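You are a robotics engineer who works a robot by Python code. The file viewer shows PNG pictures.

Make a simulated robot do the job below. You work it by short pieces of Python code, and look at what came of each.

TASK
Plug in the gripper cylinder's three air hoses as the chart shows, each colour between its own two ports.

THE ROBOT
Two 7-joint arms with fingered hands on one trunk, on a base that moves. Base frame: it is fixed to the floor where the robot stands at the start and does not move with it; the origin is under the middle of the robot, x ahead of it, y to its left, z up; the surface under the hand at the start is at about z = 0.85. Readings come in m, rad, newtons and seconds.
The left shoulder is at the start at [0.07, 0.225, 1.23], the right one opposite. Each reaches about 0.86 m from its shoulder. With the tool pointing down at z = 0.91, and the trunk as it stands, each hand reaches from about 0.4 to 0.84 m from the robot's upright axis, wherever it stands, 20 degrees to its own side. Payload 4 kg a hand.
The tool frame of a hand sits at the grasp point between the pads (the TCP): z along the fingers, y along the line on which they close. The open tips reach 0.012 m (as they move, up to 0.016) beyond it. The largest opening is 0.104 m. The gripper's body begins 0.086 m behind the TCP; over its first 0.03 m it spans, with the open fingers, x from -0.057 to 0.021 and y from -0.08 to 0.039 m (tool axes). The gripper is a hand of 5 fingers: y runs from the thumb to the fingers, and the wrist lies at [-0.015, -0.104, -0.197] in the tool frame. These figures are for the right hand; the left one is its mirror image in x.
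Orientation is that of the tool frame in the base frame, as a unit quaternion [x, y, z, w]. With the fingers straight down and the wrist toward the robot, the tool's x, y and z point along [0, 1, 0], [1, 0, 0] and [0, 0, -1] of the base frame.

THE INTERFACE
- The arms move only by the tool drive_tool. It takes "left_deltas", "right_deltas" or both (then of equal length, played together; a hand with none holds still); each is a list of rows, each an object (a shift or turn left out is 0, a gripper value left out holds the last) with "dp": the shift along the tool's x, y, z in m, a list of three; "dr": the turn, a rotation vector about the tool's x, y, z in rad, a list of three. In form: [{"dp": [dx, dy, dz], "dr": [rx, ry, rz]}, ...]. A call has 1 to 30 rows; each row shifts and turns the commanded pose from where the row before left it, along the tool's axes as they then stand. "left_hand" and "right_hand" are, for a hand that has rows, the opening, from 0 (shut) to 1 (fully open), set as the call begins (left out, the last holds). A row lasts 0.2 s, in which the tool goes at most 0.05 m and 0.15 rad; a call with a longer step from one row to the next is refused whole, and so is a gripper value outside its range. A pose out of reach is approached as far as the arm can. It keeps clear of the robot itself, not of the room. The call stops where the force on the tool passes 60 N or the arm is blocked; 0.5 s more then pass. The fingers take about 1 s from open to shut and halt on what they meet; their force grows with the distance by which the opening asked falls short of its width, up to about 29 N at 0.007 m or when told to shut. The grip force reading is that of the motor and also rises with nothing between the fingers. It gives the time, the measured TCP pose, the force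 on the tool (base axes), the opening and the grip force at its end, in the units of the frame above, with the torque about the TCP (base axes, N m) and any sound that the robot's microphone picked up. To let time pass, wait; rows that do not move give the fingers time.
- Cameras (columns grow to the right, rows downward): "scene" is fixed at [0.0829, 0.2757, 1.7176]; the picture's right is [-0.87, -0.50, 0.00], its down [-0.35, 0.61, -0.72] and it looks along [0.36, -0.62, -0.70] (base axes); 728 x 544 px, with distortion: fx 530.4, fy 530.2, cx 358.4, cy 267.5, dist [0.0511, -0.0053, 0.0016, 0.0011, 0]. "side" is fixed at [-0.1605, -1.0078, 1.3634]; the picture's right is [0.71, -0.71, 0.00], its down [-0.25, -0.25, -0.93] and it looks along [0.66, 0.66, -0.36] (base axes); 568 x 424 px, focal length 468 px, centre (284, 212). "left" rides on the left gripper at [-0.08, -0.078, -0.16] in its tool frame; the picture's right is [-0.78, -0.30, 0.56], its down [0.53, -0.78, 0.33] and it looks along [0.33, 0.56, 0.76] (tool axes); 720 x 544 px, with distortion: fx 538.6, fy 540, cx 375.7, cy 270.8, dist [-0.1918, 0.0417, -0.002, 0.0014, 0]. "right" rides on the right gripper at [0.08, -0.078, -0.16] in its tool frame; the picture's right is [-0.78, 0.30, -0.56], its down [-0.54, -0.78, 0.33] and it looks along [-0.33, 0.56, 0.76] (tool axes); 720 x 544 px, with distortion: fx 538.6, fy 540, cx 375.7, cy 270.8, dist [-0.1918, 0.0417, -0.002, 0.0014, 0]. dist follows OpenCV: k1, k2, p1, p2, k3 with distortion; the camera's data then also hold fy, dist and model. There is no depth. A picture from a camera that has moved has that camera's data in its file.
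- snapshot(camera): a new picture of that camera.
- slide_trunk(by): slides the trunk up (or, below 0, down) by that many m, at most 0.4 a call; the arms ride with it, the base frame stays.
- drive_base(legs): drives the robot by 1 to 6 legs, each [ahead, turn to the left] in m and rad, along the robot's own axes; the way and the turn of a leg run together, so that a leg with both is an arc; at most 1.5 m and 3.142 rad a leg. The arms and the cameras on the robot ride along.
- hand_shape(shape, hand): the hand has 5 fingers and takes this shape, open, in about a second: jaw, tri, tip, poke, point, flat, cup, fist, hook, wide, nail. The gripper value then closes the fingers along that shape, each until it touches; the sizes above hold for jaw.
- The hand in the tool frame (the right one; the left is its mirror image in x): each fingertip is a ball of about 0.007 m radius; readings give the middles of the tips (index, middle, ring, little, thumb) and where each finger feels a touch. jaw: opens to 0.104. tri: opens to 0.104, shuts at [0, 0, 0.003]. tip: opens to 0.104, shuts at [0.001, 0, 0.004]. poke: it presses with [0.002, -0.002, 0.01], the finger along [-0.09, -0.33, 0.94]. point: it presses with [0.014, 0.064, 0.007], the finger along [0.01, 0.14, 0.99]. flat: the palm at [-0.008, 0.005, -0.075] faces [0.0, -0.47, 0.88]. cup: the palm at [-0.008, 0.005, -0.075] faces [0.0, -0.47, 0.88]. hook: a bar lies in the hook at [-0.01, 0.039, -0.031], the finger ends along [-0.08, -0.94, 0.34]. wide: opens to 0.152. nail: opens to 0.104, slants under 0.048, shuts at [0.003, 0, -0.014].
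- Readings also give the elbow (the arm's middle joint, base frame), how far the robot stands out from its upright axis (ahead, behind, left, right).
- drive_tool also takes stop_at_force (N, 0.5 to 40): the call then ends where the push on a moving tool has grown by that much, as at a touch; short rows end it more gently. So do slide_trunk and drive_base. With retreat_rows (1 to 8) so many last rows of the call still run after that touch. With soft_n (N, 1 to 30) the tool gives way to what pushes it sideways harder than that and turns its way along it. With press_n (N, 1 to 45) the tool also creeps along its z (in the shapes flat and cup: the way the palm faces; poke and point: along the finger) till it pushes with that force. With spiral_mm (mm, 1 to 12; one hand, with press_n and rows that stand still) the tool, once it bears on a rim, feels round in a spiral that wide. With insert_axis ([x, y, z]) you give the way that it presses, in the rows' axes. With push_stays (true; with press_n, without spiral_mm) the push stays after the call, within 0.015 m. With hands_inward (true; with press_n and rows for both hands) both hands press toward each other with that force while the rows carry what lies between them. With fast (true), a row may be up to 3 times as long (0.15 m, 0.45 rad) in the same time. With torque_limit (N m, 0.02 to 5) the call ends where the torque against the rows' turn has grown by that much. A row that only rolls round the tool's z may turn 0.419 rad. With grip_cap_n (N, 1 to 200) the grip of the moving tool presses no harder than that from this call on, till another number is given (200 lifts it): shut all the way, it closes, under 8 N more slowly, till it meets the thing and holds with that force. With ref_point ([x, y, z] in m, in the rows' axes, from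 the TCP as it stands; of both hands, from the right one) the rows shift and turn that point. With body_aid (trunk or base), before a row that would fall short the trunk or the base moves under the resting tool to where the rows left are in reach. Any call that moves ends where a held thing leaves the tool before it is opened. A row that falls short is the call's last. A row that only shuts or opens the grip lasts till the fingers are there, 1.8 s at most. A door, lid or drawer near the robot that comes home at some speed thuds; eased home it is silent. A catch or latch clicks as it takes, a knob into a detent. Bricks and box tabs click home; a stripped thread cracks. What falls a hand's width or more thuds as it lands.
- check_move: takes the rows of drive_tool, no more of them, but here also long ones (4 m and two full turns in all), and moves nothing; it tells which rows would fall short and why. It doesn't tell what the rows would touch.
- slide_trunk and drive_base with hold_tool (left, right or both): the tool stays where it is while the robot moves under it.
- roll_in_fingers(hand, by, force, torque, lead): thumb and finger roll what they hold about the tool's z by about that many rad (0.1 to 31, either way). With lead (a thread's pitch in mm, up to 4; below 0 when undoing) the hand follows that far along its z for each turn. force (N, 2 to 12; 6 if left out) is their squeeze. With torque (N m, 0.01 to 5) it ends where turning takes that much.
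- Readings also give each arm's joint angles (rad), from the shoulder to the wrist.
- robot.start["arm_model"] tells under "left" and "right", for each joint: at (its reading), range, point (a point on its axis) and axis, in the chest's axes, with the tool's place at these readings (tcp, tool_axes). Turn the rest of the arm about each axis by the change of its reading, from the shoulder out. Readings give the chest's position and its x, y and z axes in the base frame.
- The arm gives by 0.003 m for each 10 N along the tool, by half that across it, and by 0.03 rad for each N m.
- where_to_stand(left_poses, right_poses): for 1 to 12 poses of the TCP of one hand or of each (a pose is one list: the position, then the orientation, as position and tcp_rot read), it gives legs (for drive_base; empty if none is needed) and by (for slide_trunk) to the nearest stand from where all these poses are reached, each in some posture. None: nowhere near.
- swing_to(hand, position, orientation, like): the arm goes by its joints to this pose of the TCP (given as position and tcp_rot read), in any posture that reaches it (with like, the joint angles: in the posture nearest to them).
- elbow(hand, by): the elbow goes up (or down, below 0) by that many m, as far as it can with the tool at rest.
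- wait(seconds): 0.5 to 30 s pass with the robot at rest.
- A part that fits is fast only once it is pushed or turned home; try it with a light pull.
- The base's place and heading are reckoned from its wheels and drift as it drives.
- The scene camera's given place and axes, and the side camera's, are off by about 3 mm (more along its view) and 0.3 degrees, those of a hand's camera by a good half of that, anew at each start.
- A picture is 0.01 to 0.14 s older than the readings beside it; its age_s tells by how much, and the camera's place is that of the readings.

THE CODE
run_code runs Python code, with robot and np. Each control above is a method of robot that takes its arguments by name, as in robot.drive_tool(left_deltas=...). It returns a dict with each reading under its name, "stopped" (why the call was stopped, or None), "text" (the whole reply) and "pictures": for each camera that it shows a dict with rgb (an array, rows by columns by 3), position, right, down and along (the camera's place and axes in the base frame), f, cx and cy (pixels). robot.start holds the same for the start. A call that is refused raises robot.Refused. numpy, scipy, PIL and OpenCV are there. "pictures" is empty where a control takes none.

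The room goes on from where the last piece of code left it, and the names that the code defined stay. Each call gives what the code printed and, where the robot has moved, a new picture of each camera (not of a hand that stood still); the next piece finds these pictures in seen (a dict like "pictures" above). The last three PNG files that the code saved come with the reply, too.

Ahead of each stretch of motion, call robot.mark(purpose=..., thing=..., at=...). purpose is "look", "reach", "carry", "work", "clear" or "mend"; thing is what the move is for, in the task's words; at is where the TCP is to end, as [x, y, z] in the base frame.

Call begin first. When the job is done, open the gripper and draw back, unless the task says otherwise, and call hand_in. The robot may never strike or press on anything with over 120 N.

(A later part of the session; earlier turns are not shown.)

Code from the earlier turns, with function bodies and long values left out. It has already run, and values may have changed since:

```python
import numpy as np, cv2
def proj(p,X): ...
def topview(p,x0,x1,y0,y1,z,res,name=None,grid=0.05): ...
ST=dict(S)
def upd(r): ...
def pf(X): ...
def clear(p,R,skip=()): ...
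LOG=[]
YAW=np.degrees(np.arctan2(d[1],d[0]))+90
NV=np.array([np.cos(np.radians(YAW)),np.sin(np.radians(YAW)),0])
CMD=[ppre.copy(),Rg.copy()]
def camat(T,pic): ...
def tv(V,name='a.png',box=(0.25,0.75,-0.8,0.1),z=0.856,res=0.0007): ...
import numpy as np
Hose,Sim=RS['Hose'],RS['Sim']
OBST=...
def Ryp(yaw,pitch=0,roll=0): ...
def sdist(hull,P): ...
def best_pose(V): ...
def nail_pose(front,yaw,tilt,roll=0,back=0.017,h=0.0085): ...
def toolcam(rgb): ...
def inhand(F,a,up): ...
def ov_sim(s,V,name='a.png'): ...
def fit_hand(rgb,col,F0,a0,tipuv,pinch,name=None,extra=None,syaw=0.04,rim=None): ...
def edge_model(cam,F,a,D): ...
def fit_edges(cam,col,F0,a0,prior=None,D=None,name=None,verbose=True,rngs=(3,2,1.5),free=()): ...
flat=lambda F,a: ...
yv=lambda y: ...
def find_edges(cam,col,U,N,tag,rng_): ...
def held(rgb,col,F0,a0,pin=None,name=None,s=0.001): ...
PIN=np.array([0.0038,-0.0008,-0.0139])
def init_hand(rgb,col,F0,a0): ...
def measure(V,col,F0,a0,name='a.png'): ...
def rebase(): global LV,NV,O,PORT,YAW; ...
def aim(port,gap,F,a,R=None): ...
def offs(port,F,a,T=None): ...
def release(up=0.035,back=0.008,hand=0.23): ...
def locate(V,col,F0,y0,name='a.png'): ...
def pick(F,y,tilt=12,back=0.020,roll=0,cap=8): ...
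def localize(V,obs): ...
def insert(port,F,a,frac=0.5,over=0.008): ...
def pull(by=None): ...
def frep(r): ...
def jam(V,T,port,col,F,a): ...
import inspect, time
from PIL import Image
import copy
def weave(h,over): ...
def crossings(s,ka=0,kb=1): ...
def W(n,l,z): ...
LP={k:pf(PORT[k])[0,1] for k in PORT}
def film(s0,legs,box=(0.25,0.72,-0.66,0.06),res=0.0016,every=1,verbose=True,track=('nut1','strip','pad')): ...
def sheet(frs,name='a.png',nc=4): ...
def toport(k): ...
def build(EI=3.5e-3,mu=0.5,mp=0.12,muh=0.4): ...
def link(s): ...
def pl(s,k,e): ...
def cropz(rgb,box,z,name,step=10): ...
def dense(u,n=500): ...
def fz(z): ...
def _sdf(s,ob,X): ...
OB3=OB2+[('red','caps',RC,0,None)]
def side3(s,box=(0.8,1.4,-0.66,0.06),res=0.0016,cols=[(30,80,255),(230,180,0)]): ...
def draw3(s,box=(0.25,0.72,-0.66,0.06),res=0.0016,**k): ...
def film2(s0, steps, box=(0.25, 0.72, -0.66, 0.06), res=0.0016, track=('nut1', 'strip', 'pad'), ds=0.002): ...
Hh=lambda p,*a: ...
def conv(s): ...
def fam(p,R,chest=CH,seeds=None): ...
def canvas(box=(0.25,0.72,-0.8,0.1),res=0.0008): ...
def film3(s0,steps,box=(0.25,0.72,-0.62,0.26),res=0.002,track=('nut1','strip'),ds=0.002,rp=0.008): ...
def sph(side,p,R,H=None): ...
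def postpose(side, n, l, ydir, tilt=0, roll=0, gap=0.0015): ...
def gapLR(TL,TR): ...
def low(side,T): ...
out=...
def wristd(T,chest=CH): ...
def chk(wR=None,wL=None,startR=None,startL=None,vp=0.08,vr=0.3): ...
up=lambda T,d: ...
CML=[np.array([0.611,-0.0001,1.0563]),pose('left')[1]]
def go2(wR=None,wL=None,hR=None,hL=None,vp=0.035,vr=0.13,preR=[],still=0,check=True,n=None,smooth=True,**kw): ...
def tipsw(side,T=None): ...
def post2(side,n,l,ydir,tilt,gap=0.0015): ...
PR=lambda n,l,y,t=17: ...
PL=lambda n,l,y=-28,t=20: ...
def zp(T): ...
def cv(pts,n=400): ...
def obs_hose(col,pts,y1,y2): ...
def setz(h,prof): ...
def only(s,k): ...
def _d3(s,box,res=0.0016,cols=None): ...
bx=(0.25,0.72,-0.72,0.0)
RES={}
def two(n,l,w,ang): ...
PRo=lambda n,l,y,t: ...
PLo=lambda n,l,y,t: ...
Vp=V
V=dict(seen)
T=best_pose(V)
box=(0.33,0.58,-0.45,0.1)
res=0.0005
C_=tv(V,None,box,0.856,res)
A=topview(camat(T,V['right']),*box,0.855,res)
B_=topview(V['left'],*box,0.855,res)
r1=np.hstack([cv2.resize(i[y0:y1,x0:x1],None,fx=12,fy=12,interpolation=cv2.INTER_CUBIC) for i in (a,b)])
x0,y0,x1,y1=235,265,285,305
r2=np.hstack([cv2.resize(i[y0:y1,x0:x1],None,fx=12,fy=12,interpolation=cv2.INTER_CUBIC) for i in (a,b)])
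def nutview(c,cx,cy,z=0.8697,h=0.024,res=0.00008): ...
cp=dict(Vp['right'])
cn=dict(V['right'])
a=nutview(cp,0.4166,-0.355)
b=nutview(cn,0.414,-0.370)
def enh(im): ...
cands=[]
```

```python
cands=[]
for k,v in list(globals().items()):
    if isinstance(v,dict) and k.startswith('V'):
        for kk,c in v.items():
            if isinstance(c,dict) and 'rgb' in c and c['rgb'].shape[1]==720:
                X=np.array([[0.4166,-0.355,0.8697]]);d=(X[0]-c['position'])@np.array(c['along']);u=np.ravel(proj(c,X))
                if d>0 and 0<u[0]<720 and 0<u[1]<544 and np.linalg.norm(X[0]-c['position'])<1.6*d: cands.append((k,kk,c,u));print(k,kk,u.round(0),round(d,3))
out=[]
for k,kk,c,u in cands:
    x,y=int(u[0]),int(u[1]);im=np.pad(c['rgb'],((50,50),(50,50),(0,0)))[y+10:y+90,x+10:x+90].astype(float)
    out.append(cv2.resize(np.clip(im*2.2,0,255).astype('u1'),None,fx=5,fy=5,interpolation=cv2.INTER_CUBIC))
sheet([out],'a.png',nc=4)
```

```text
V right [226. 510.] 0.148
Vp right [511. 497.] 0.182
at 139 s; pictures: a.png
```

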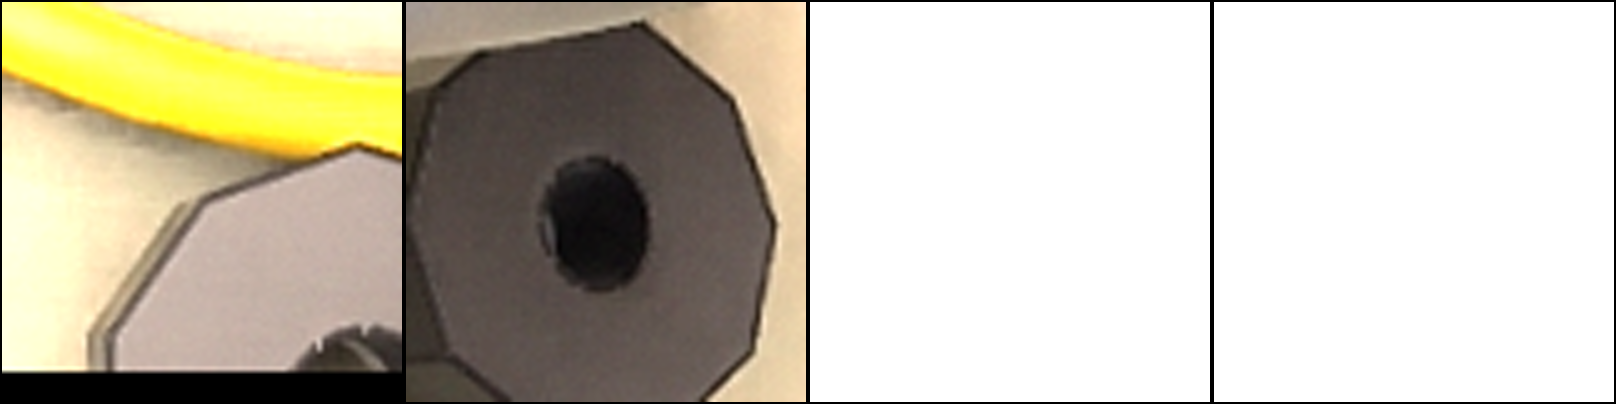

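```python
TRa=postpose('right',*pf(np.array([0.523,-0.366,0]))[0,:2],12,10);TRa=(np.r_[TRa[0][:2],0.8645],TRa[1])
TLa=PLo(*pf(np.array([0.4445,0.008,0]))[0,:2],-13,12)
robot.mark(purpose='mend',thing='yellow hose',at=[float(x) for x in TRa[0]])
r=go2([TRa],[TLa],vp=0.009)
robot.mark(purpose='work',thing='blue hose',at=[float(x) for x in TLa[0]])
r=upd(robot.drive_tool(left_deltas=[{'dp':[0,0,0]}]*2,left_hand=0.27));LOG.append(r);print(r['left_opening'],r['t'],r['left_contact_force'])
```

```text
right [0.5227, -0.3666, 0.8649] err mm [-0.4 -0.   0.4] rot [ 2. -4. -1.] F [-1.2, 0.3, 1.7] tip 0.0221 q [1.847, 1.382, -2.087, 1.829, -1.583, 0.653, -2.859] elbow [0.1473, -0.5484, 1.134]
left [0.4438, 0.0088, 0.8626] err mm [-0.9  0.1 -2.6] rot [-2.  5. -9.] F [0.7, 0.1, 0.5] tip 0.0 q [1.086, 0.583, -1.302, 2.206, 0.67, -1.426, 1.344] elbow [0.3259, 0.3894, 0.9929]
rows 6 stopped None t 140.4 [] [-0.0002, 0.0007, 1.1212]
0.0281 141.8 [0.2, -1.6, 0.7]
at 142 s; pictures: scene, right, left, side
```

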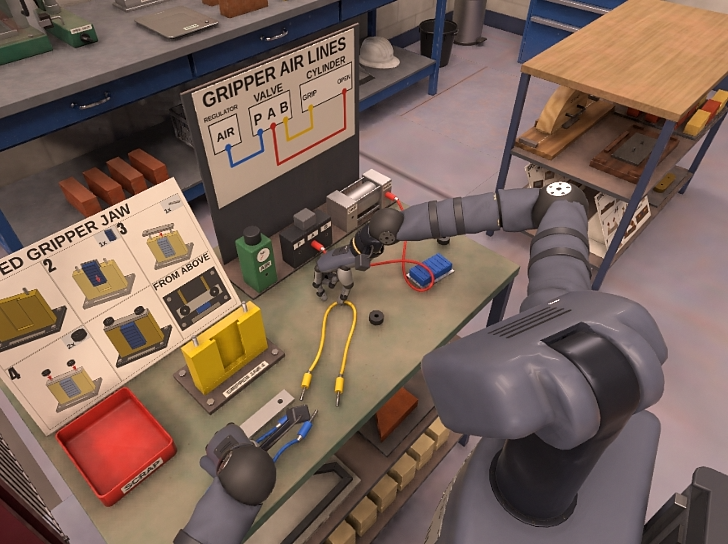

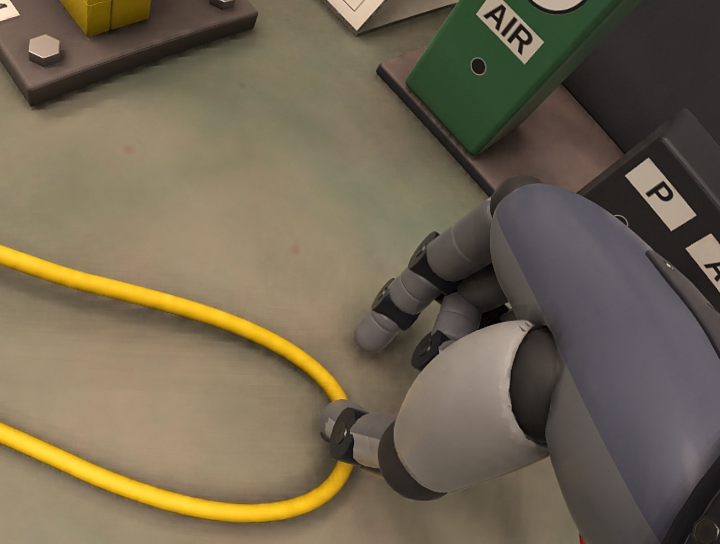

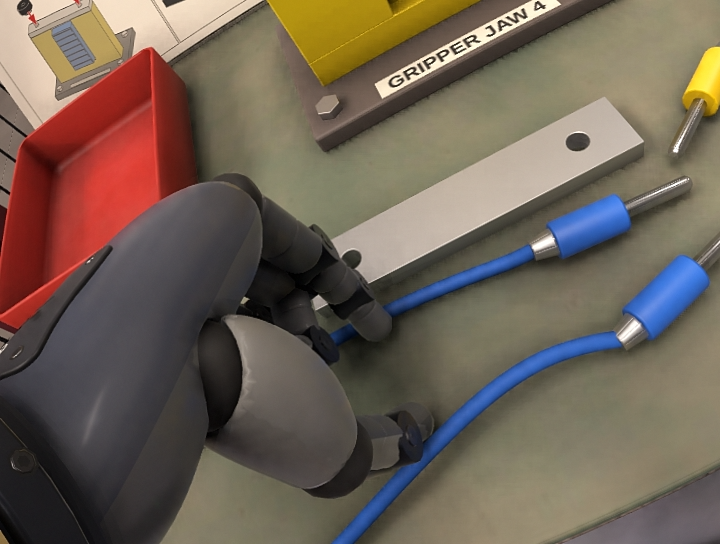

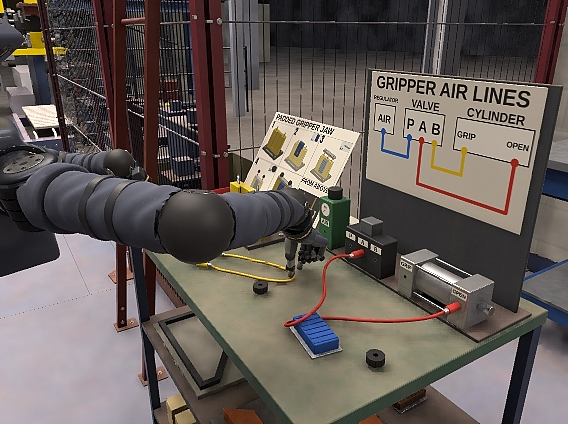

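```python
V=dict(seen);T=best_pose(V);box=(0.33,0.58,-0.45,0.1);res=0.0005
C_=tv(V,None,box,0.8575,res);A=topview(camat(T,V['right']),*box,0.855,res);B_=topview(V['left'],*box,0.8575,res);A[:,:560]=B_[:,:560]
Image.fromarray(np.vstack([A,C_])).save('a.png')
```

```text
at 142 s; pictures: a.png
```

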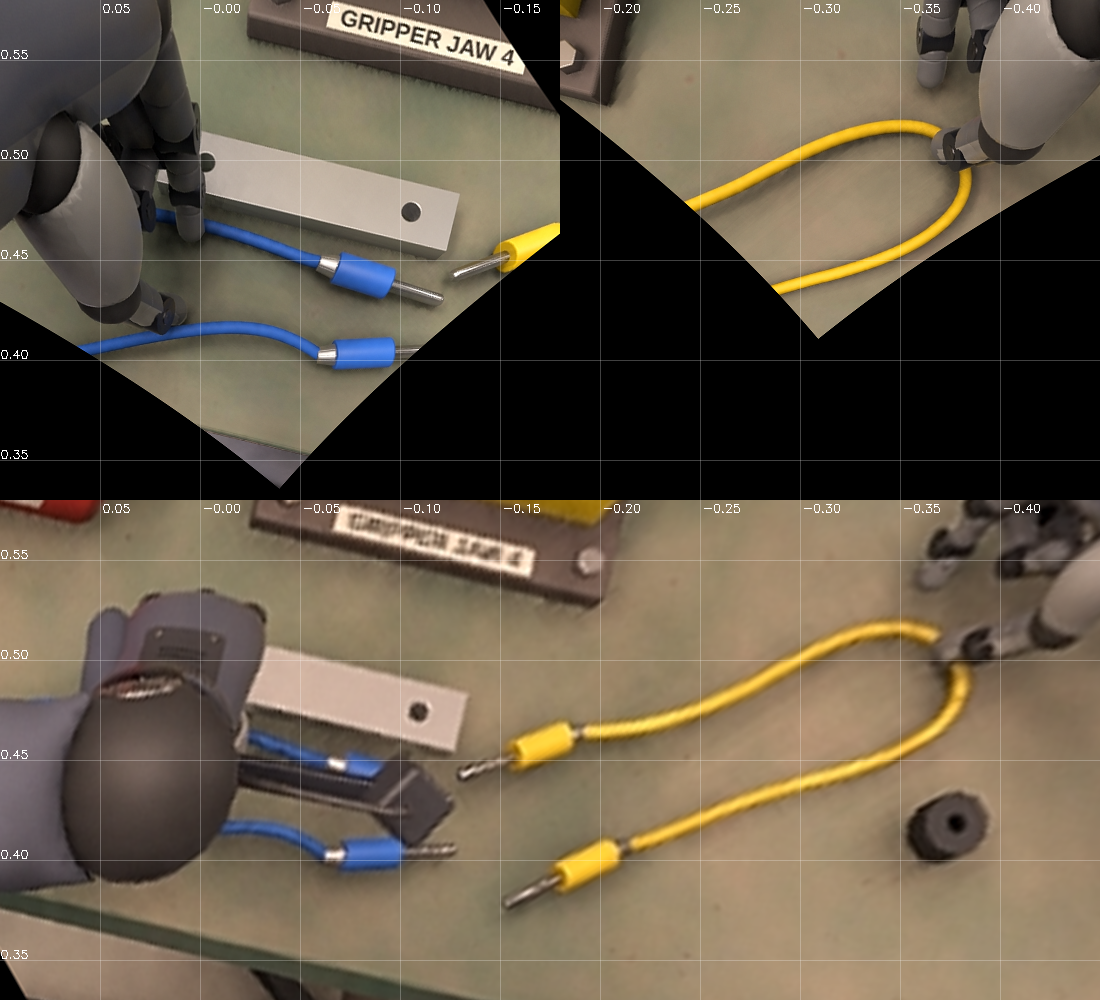

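```python
F,y=np.array([0.4525,-0.156,0.8577]),108
pg,Rg=nail_pose(F,y,12,0,back=0.02)
TRb=(CMD[0]+[-0.012,0.02,0.06],CMD[1]);TLb=(CML[0]-0.006*NV+[0,0,0.0005],CML[1])
chk([TRb,(pg+[0,0,0.05],Rg),(pg,Rg)],None,startR=CMD,vp=0.03,vr=0.1)
robot.mark(purpose='work',thing='blue hose',at=[float(x) for x in TLb[0]])
r=go2([(CMD[0]+[0,0.002,0.02],CMD[1]),TRb],[TLb],hL=0.53,vp=0.015)
r=upd(robot.hand_shape(shape='nail',hand='right'));LOG.append(r);print(r['right_fingertips'],r['left_opening'])
```

```text
10 rows: every row is in reach
right fingertips at the last pose, as now bent (base frame): [[0.474, -0.169, 0.84], [0.46, -0.193, 0.888], [0.463, -0.212, 0.892], [0.465, -0.224, 0.897], [0.44, -0.181, 0.841]]
right [0.5087, -0.3465, 0.9238] err mm [-2.4  0.1 -0.7] rot [ 1. -5. -1.] F [-0.8, 0.0, 0.1] tip 0.0229 q [1.937, 1.421, -1.991, 1.934, -1.597, 0.827, -2.77] elbow [0.1375, -0.5479, 1.1392]
left [0.4387, 0.0096, 0.8641] err mm [-0.1 -0.5 -1.6] rot [-1.  4. -7.] F [0.4, -0.4, 0.0] tip 0.0447 q [1.082, 0.588, -1.302, 2.225, 0.665, -1.435, 1.354] elbow [0.3208, 0.3907, 0.9926]
rows 6 stopped None t 143.5 [] [-0.0003, 0.0006, 1.1212]
[[0.0003, 0.0569, 0.0025], [-0.0084, -0.004, -0.0469], [-0.0248, -0.0067, -0.0553], [-0.0358, -0.0082, -0.0623], [-0.0003, -0.0578, 0.0018]] 0.0537
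at 144 s; pictures: scene, right, left, side
```

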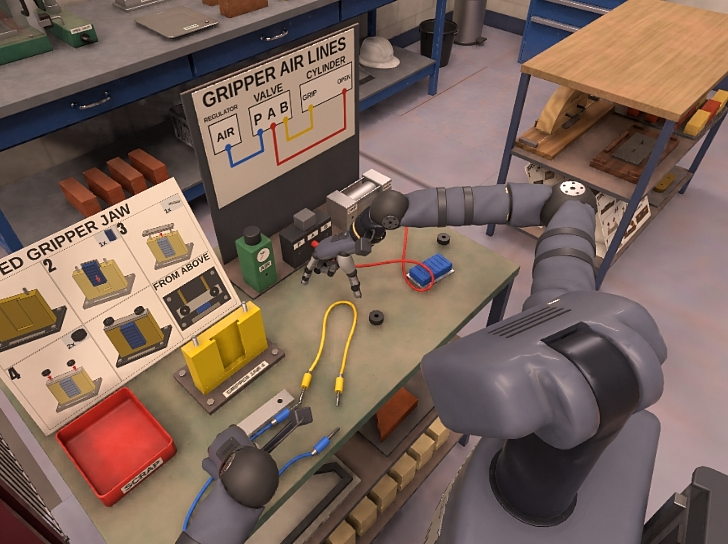

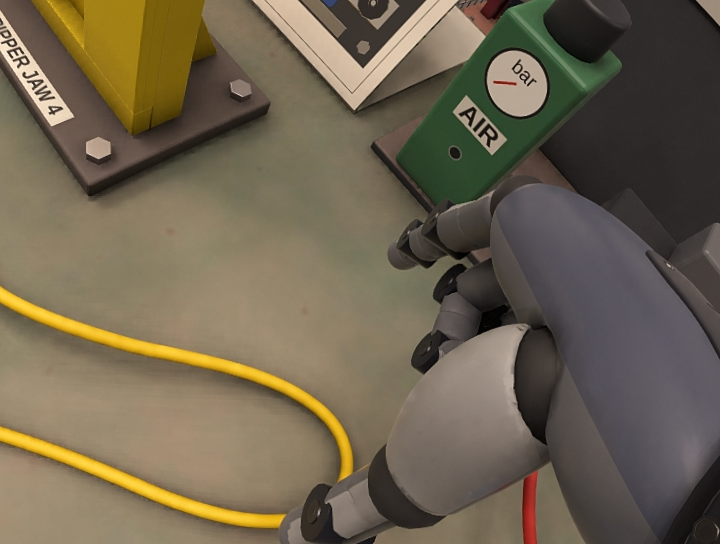

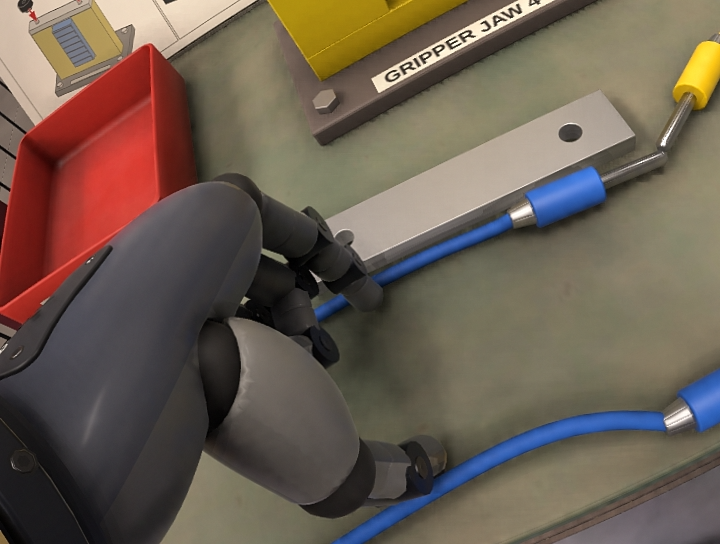

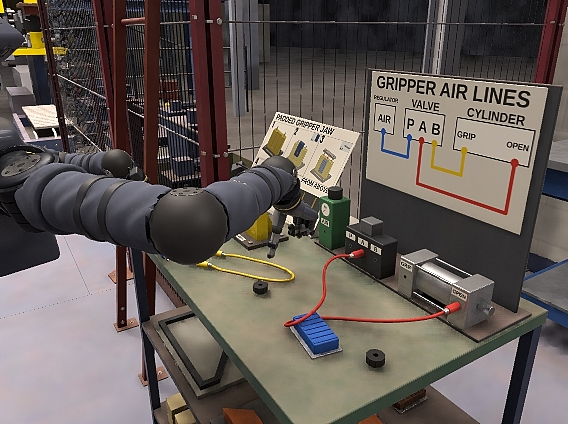

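```python
THING='yellow hose'
parkL=(np.array([0.42,0.17,1.0]),CML[1])
wL=[(CML[0]+[0,0.003,0.05],CML[1]),parkL]
wR=[(np.array([0.475,-0.23,0.915]),Rg),(pg+[0,0,0.036],Rg)]
P=go2(wR,wL,vp=0.017,check='only');print([gapLR(a,b)[0] for a,b in zip(P['left'],P['right'])]);print([clear(*T)[0] for T in P['right'][::3]])
robot.mark(purpose='reach',thing=THING,at=[float(x) for x in pg])
r=go2(wR,wL,hR=0.22,hL=0.45,vp=0.017,check=False);print(r['right_fingertips'])
```

```text
15 every row is in reach
left fingertips at the last pose, as now bent (base frame): [[0.455, 0.161, 0.995], [0.421, 0.189, 1.043], [0.422, 0.207, 1.049], [0.423, 0.219, 1.052], [0.387, 0.177, 0.996]]
right fingertips at the last pose, as now bent (base frame): [[0.513, -0.157, 0.878], [0.46, -0.194, 0
[np.float64(0.248), np.float64(0.235), np.float64(0.223), np.float64(0.217), np.float64(0.22), np.float64(0.222), np.float64(0.226), np.float64(0.229), np.float64(0.233), np.float64(0.238), np.float64(0.244), np.float64(0.25), np.float64(0.257), np.float64(0.265), np.float64(0.269)]
[('table', (0.081, 1)), ('table', (0.078, 1)), ('jaw', (0.057, 6)), ('jaw', (0.038, 6)), ('jaw', (0.046, 6))]
right [0.4568, -0.1756, 0.8797] err mm [-2.6 -0.9 -0.2] rot [ 1. -4.  1.] F [-0.4, 0.6, 0.8] nail 0.0232 q [1.836, 1.141, -2.063, 2.253, -2.112, 0.752, -2.039] elbow [0.2217, -0.518, 1.1499]
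left [0.4211, 0.1698, 0.9986] err mm [ 1.1 -0.2 -1.4] rot [-4.  7. -8.] F [-0.8, -0.2, -0.1] tip 0.0463 q [1.251, 1.138, -0.927, 2.388, 1.307, -1.388, 1.038] elbow [0.221, 0.5175, 1.0812]
rows 15 stopped None t 151.9 [] [0.0003, 0.0007, 1.1204]
[[0.0023, 0.0195, -0.0126], [-0.009, -0.004, -0.0467], [-0.0253, -0.0068, -0.0561], [-0.0358, -0.0082, -0.0623], [0.0018, -0.0201, -0.0151]]
at 152 s; pictures: scene, right, left, side
```

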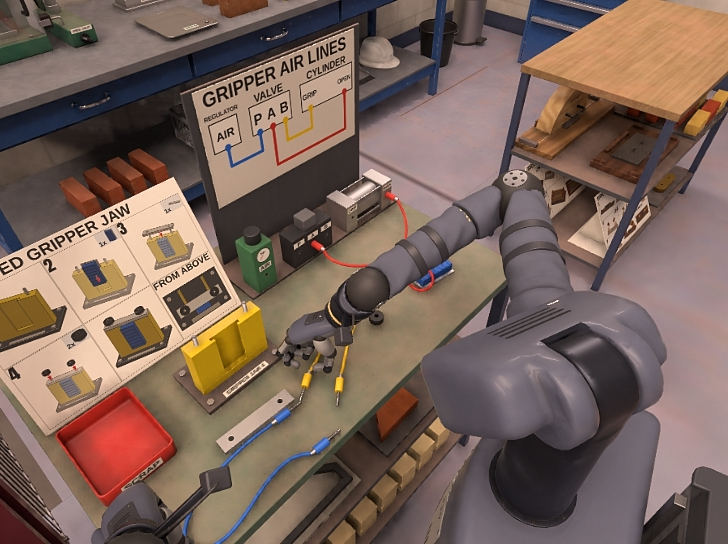

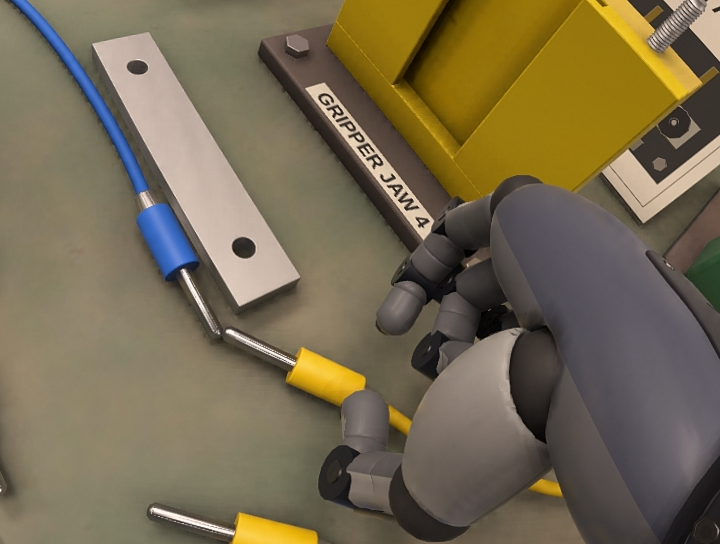

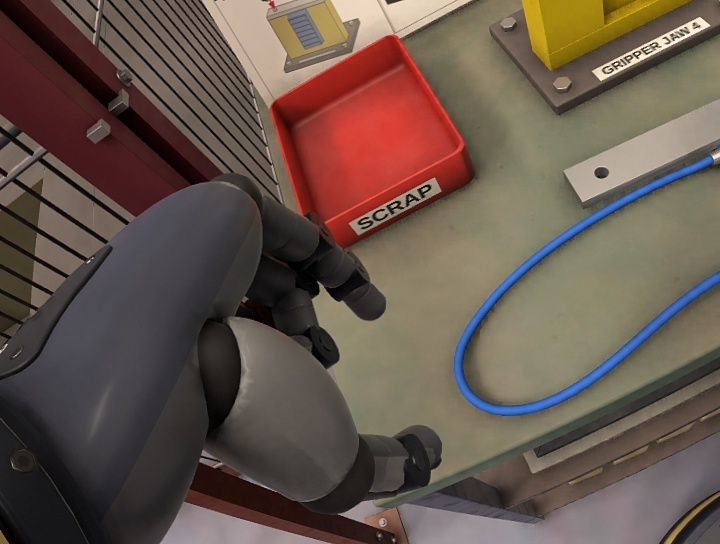

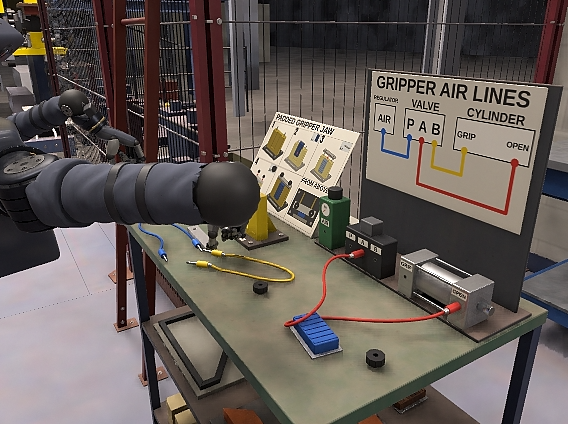

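```python
V=dict(seen);VY1=V
F,y=locate(V,'yellow',F,108)
tv(V,'b.png',(0.33,0.58,-0.45,0.2),0.856,0.0005);
```

```text
free z 0.8573 pitch 0.4
   res {np.str_('bs'): (0.05, 24), np.str_('fr'): (-0.06, 8), np.str_('ps'): (0.0, 22), np.str_('rr'): (-0.06, 6)} cost 8.5 {}
origin 175 280
[ 0.4515 -0.1547  0.8575] 109.10916326204627
at 152 s; pictures: a.png, b.png
```

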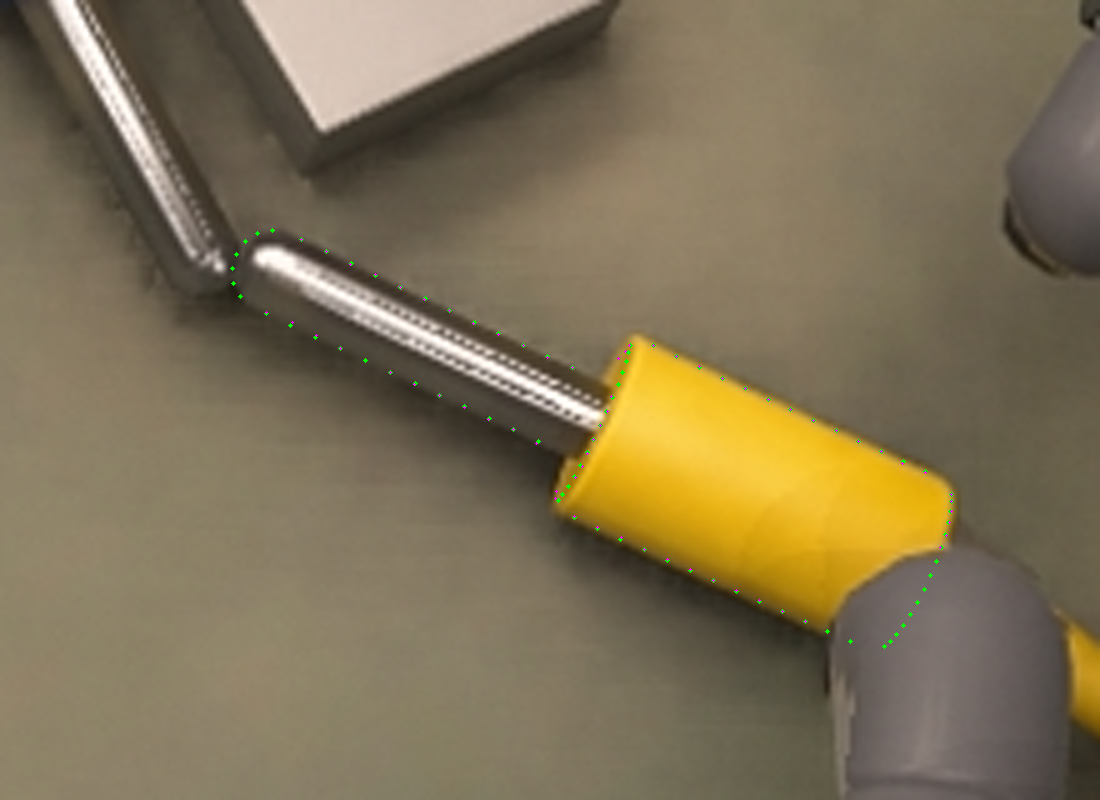

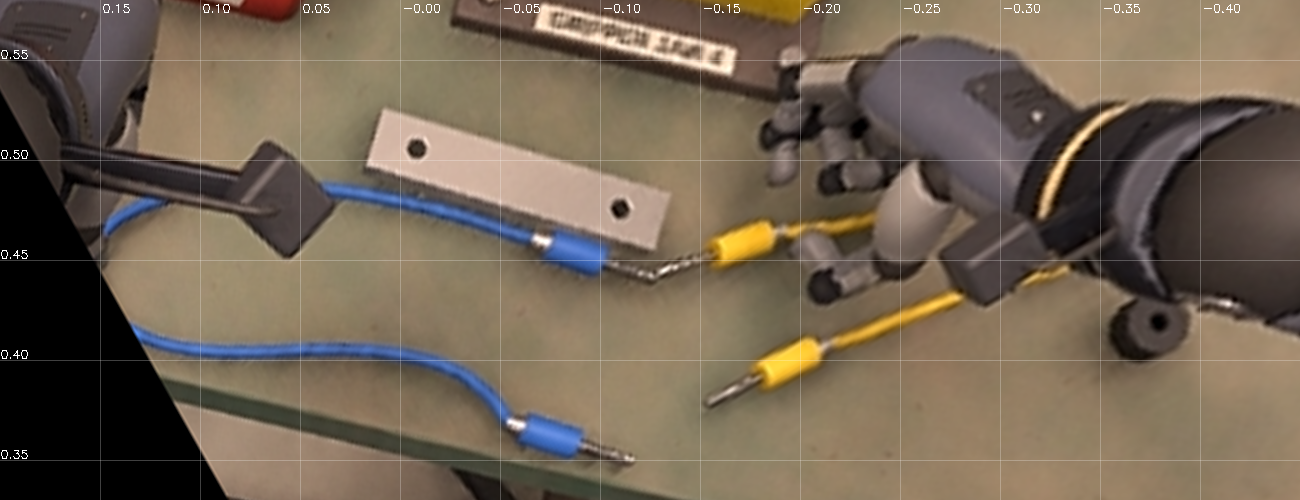

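```python
r=pick(F,y,tilt=14)
print(r.get('right_touch'),r['right_fingertips'])
```

```text
touch [0.4593, -0.1715, 0.843] [ 0.4586 -0.1728  0.8439] [[0.0, 0.0158, -0.0067], None, None, None, None] stopped in row 9 (right hand): the force on the tool changed by as much as was asked; the commanded pose now lies on the row's line, as far along as the tool got
stopped None t 156.7
  right_position [0.4573, -0.1728, 0.8429]
  right_tcp_rot [0.577, 0.808, 0.069, -0.098]
  right_contact_force [0.0, -0.6, 2.1]
  right_torque [0.01, -0.02, 0.02]
  right_opening 0.0101
  right_gripper_force 8.1
  right_joint angles [1.724, 1.122, -2.073, 2.206, -2.204, 0.665, -2.011]
  right_elbow [0.2273, -0.5145, 1.1358]
  chest position [0.0001, 0.0009, 1.1204]
  tips [0.0026, 0.0109, -0.0146] [0.0035, -0.0139, -0.015]
  > right_mean force: [0.13, -0.43, 3.37]
  > right_touch: [[0.0021, 0.0074, -0.013], -, -, -, [0.003, -0.0081, -0.0148]]
  > right joints allow a turn about the tool's z of: [5.76, -0.175]
[[0.0021, 0.0074, -0.013], None, None, None, [0.003, -0.0081, -0.0148]] [[0.0026, 0.0109, -0.0146], [-0.0089, -0.0018, -0.0579], [-0.0251, -0.005, -0.0648], [-0.0369, -0.0051, -0.0696], [0.0035, -0.0139, -0.015]]
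at 157 s; pictures: scene, right, side
```

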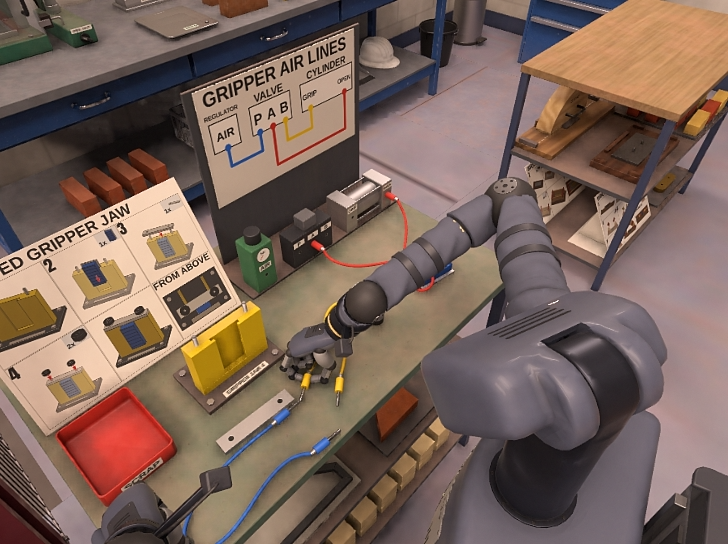

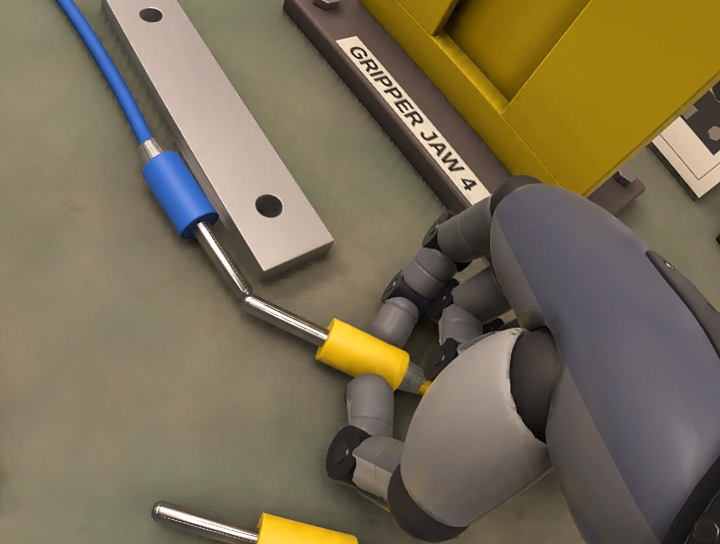

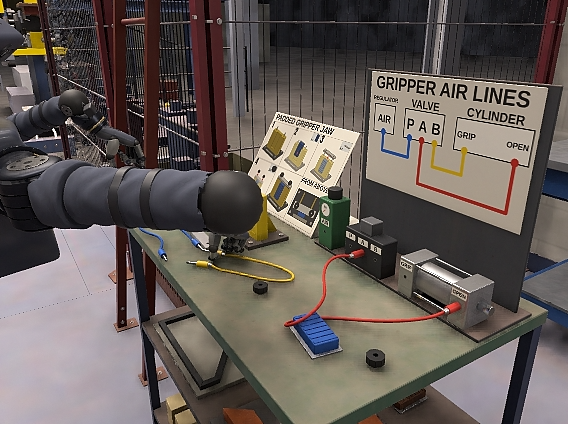

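```python
V=dict(seen);a0=np.array([np.cos(0.244),0,np.sin(0.244)]);Fh,ah=measure(V,'yellow',PIN+a0*0.02,a0)
HOLD=inhand(Fh,ah,CMD[1].T@np.array([0,0,1.]))
def setnut(x,y):
    global OB3,OBST
    f=lambda L:[(o[0],o[1],np.array([x,y,0.86]),o[3],o[4]) if o[0]=='nut1' else o for o in L]
    OB3=f(OB3);OBST=f(OBST)
setnut(0.414,-0.370)
hy=obs_hose('yellow',[(0.4645,-0.191),(0.465,-0.215),(0.478,-0.25),(0.497,-0.288),(0.513,-0.325),(0.517,-0.352),(0.508,-0.376),(0.485,-0.381),(0.462,-0.362),(0.446,-0.325),(0.435,-0.285),(0.42,-0.245),(0.408,-0.214)],109,116)
Y0=Sim([hy],EI=3.5e-3,mu=0.5,mp=0.12,obst=OB3);Y0.settle(5)
t0=time.time();frs=[];p,y=pl(Y0,0,0);print(p,y)
var={'g':[(W(-0.16,0.03,1.0),80),(W(-0.09,-0.04,1.03),45),(W(-0.06,-0.11,1.0),20),(W(-0.055,LP['B'],0.96),-5)],
     'h':[(W(-0.19,0.03,1.02),85,10),(W(-0.11,-0.06,1.10),40,10),(W(-0.07,-0.10,1.05),25,5),(W(-0.055,LP['B'],0.96),0)],
     'l':[(W(-0.17,0.02,0.93),90),(W(-0.08,-0.04,0.96),55),(W(-0.05,-0.11,0.98),25),(W(-0.05,LP['B'],0.96),0)]}
for nm,w in var.items():
    s,f=film(Y0,[(0,0,[(p+[0.003,-0.01,0.05],y)]+w+[(W(-0.058,LP['B'],0.905),YAW,0,25),(W(-0.016,LP['B'],0.9),YAW,0,25)],True)],box=bx,track=('nut1','pad','red'));frs+=[f[2],f[3],f[5],f[6]];RES[nm]=s
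print(time.time()-t0);sheet([frs],'b.png',nc=4)
```

```text
F [ 0.0232 -0.0012 -0.0097] tip [ 0.0495 -0.0016 -0.0037] pinch [ 0.0047 -0.0009 -0.0139] tilt 12.9 yaw -0.9
F [ 0.0232 -0.0012 -0.0097] tip [ 0.0495 -0.0016 -0.0037] pinch [ 0.0047 -0.0009 -0.014 ] tilt 12.9 yaw -0.8
   res {np.str_('bs'): (0.06, 20), np.str_('fr'): (-0.11, 9), np.str_('ps'): (-0.06, 23), np.str_('rr'): (0.02, 14)} cost 11.1 {}
origin 205 253
F [ 0.0232 -0.0011 -0.0095] tip [ 0.0493 -0.0014 -0.0034] pinch [ 0.0047 -0.0008 -0.0139] tilt 13.1 yaw -0.7
yellow length 0.411 0.407
[ 0.4569 -0.1701  0.8565] 109.2897759367499
(0, 0) {'nut1': (0.0, 0.001), 'pad': (0.0, 0.003), 'red': (0.36, -0.001)} F,M [0.575 0.049]
    B 2 [ 0.523 -0.309  0.857] yaw 60 pitch -4 n,l [-0.143 -0.011]
(0, 0) {'nut1': (0.0, 0.001), 'pad': (0.25, -0.001), 'red': (0.35, -0.001)} F,M [0.601 0.047]
    B 2 [ 0.53  -0.314  0.857] yaw 57 pitch -4 n,l [-0.135 -0.015]
(0, 0) {'nut1': (0.0, 0.007), 'pad': (0.27, -0.001), 'red': (0.61, -0.001)} F,M [0.794 0.044]
    B 2 [ 0.579 -0.356  0.857] yaw 33 pitch -4 n,l [-0.079 -0.045]
54.940688371658325
at 157 s; pictures: a.png, b.png
```

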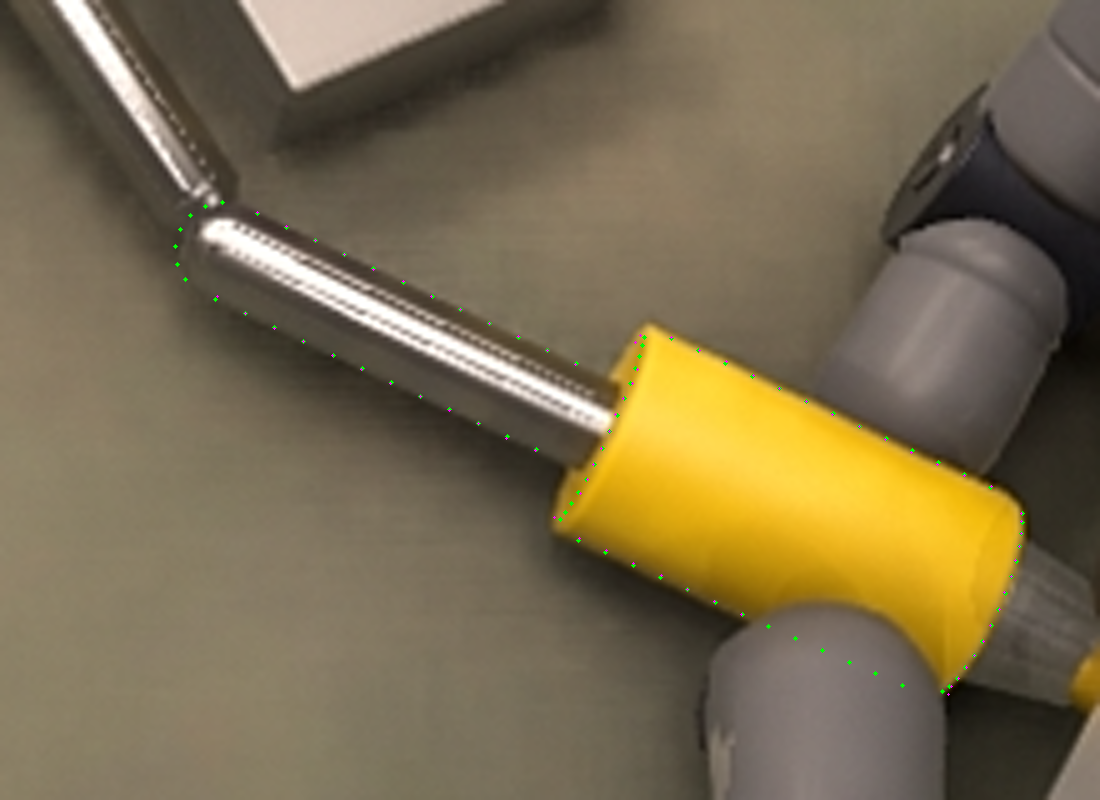

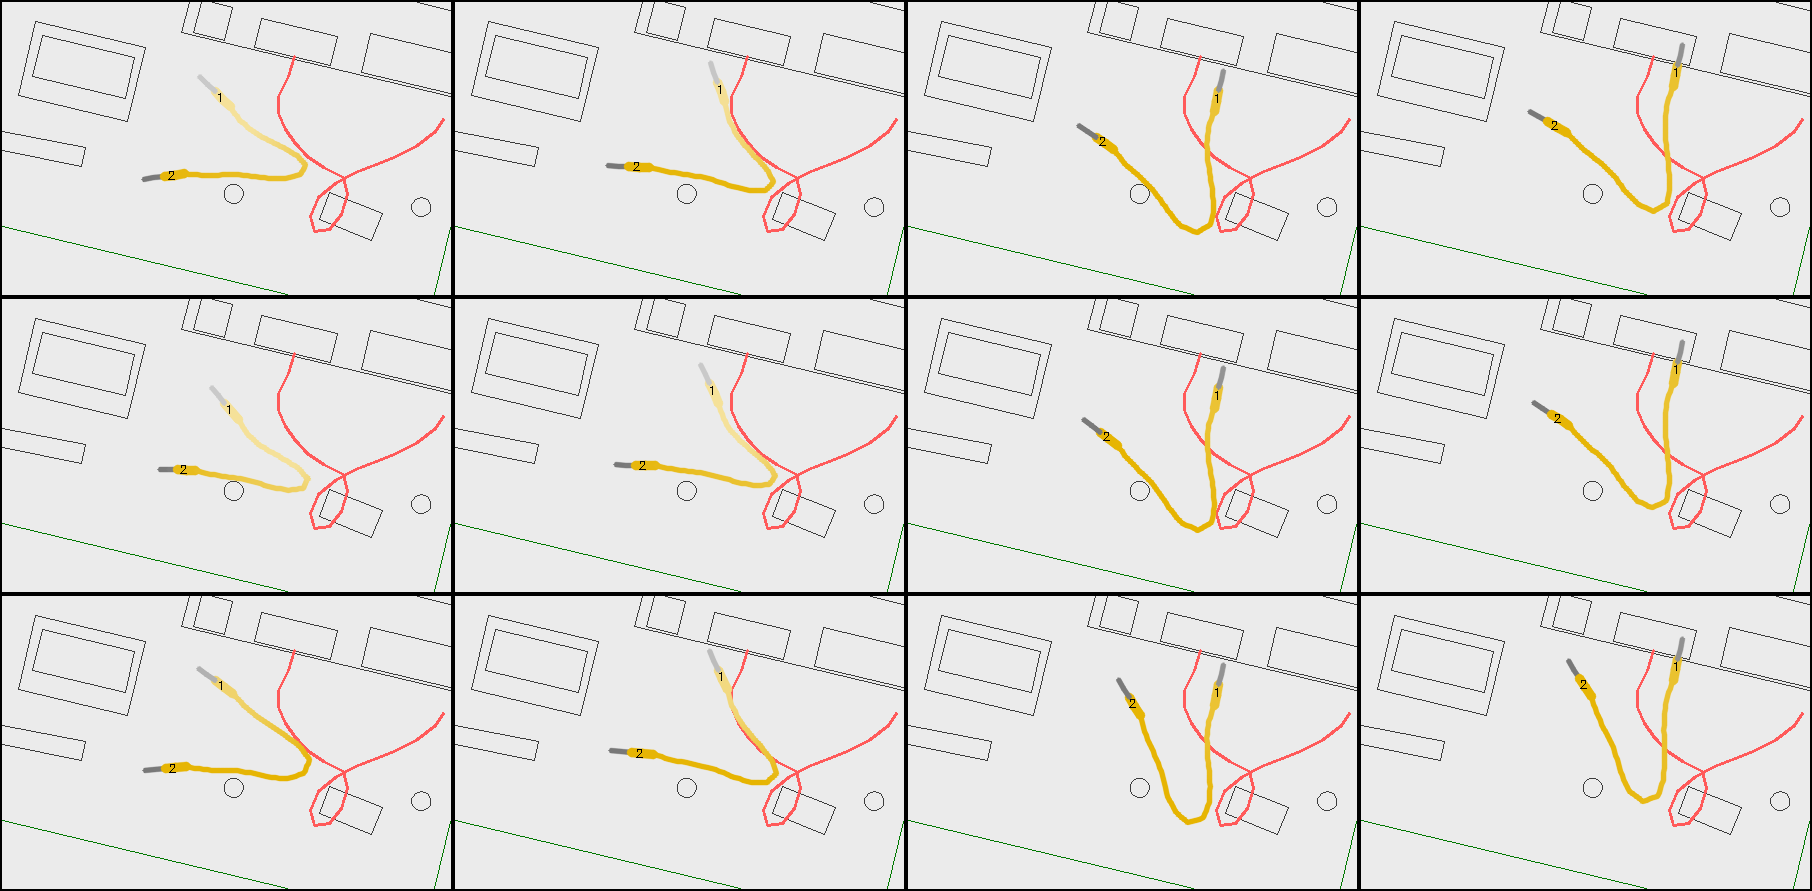

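```python
def quick(s0,k,e,wps,track=('nut1','pad','red'),ds=0.003,iters=6,frames=None,box=bx):
    s=copy.deepcopy(s0);out=[]
    for p,*a in wps:
        mx={n:[0,1] for n in track}
        def cb(s):
            for n in track: F,d=s.force[n];mx[n][0]=max(mx[n][0],np.linalg.norm(F[:2]));mx[n][1]=min(mx[n][1],d)
        s.move(k,e,np.array(p,float),Ryp(*a),0,ds=ds,cb=cb,iters=iters);out.append([('%d'%(v[1]*1e3) if v[1]>0.001 else 'F%.1f'%v[0]) for v in mx.values()])
        if frames is not None: frames.append(draw3(s,box,res=0.0016))
    q,yq=pl(s,k,1-e);print('  ',' | '.join(','.join(o) for o in out),' free plug',pf(q)[0].round(3),round(yq));return s
t0=time.time();frs=[];B_l=LP['B']
var={'a':[(W(-0.15,0.05,0.93),105),(W(-0.07,0.0,0.96),70),(W(-0.05,-0.08,0.98),30),(W(-0.05,B_l,0.95),-10)],
     'b':[(W(-0.17,0.04,1.02),95,10),(W(-0.10,-0.04,1.15),50,15),(W(-0.05,-0.13,1.12),10,10),(W(-0.045,B_l,0.98),-5)],
     'c':[(W(-0.15,0.05,0.96),105),(W(-0.07,0.0,1.0),65),(W(-0.045,-0.09,1.02),20),(W(-0.045,B_l,0.97),-15)],
     'd':[(W(-0.15,0.05,0.96),105),(W(-0.05,0.01,1.03),65),(W(-0.01,-0.08,1.04),15),(W(-0.035,B_l,0.98),-15)]}
for nm,w in var.items():
    f=[];print(nm);RES[nm]=quick(Y0,0,0,[(p+[0.003,-0.01,0.04],y)]+w+[(W(-0.058,B_l,0.905),YAW,0,25),(W(-0.016,B_l,0.9),YAW,0,25)],frames=f);frs+=[f[2],f[3],f[5],f[6]]
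print(time.time()-t0);sheet([frs],'b.png',nc=4)
```

```text
a
   27,152,74 | 22,111,26 | 38,93,F0.2 | 51,73,F0.9 | 18,7,F0.8 | 5,7,F0.1 | 5,18,F0.4  free plug [-0.136 -0.015  0.857] 57
b
   27,152,74 | 19,133,26 | 35,107,20 | 65,101,67 | 51,F0.0,5 | 21,F0.1,F0.0 | 20,21,F0.3  free plug [-0.092 -0.036  0.857] 39
c
   27,152,74 | 23,124,23 | 53,123,F0.3 | 55,120,F0.7 | 47,116,F0.7 | F0.7,56,F0.8 | F0.1,55,5  free plug [-0.273 -0.044  0.859] 126
d
   27,152,74 | 23,124,23 | 53,136,F0.1 | 73,163,F0.7 | F0.1,132,F1.1 | F0.2,107,F0.1 | F0.3,122,F0.6  free plug [-0.272 -0.078  0.858] 169
42.305004835128784
at 157 s; pictures: b.png
```

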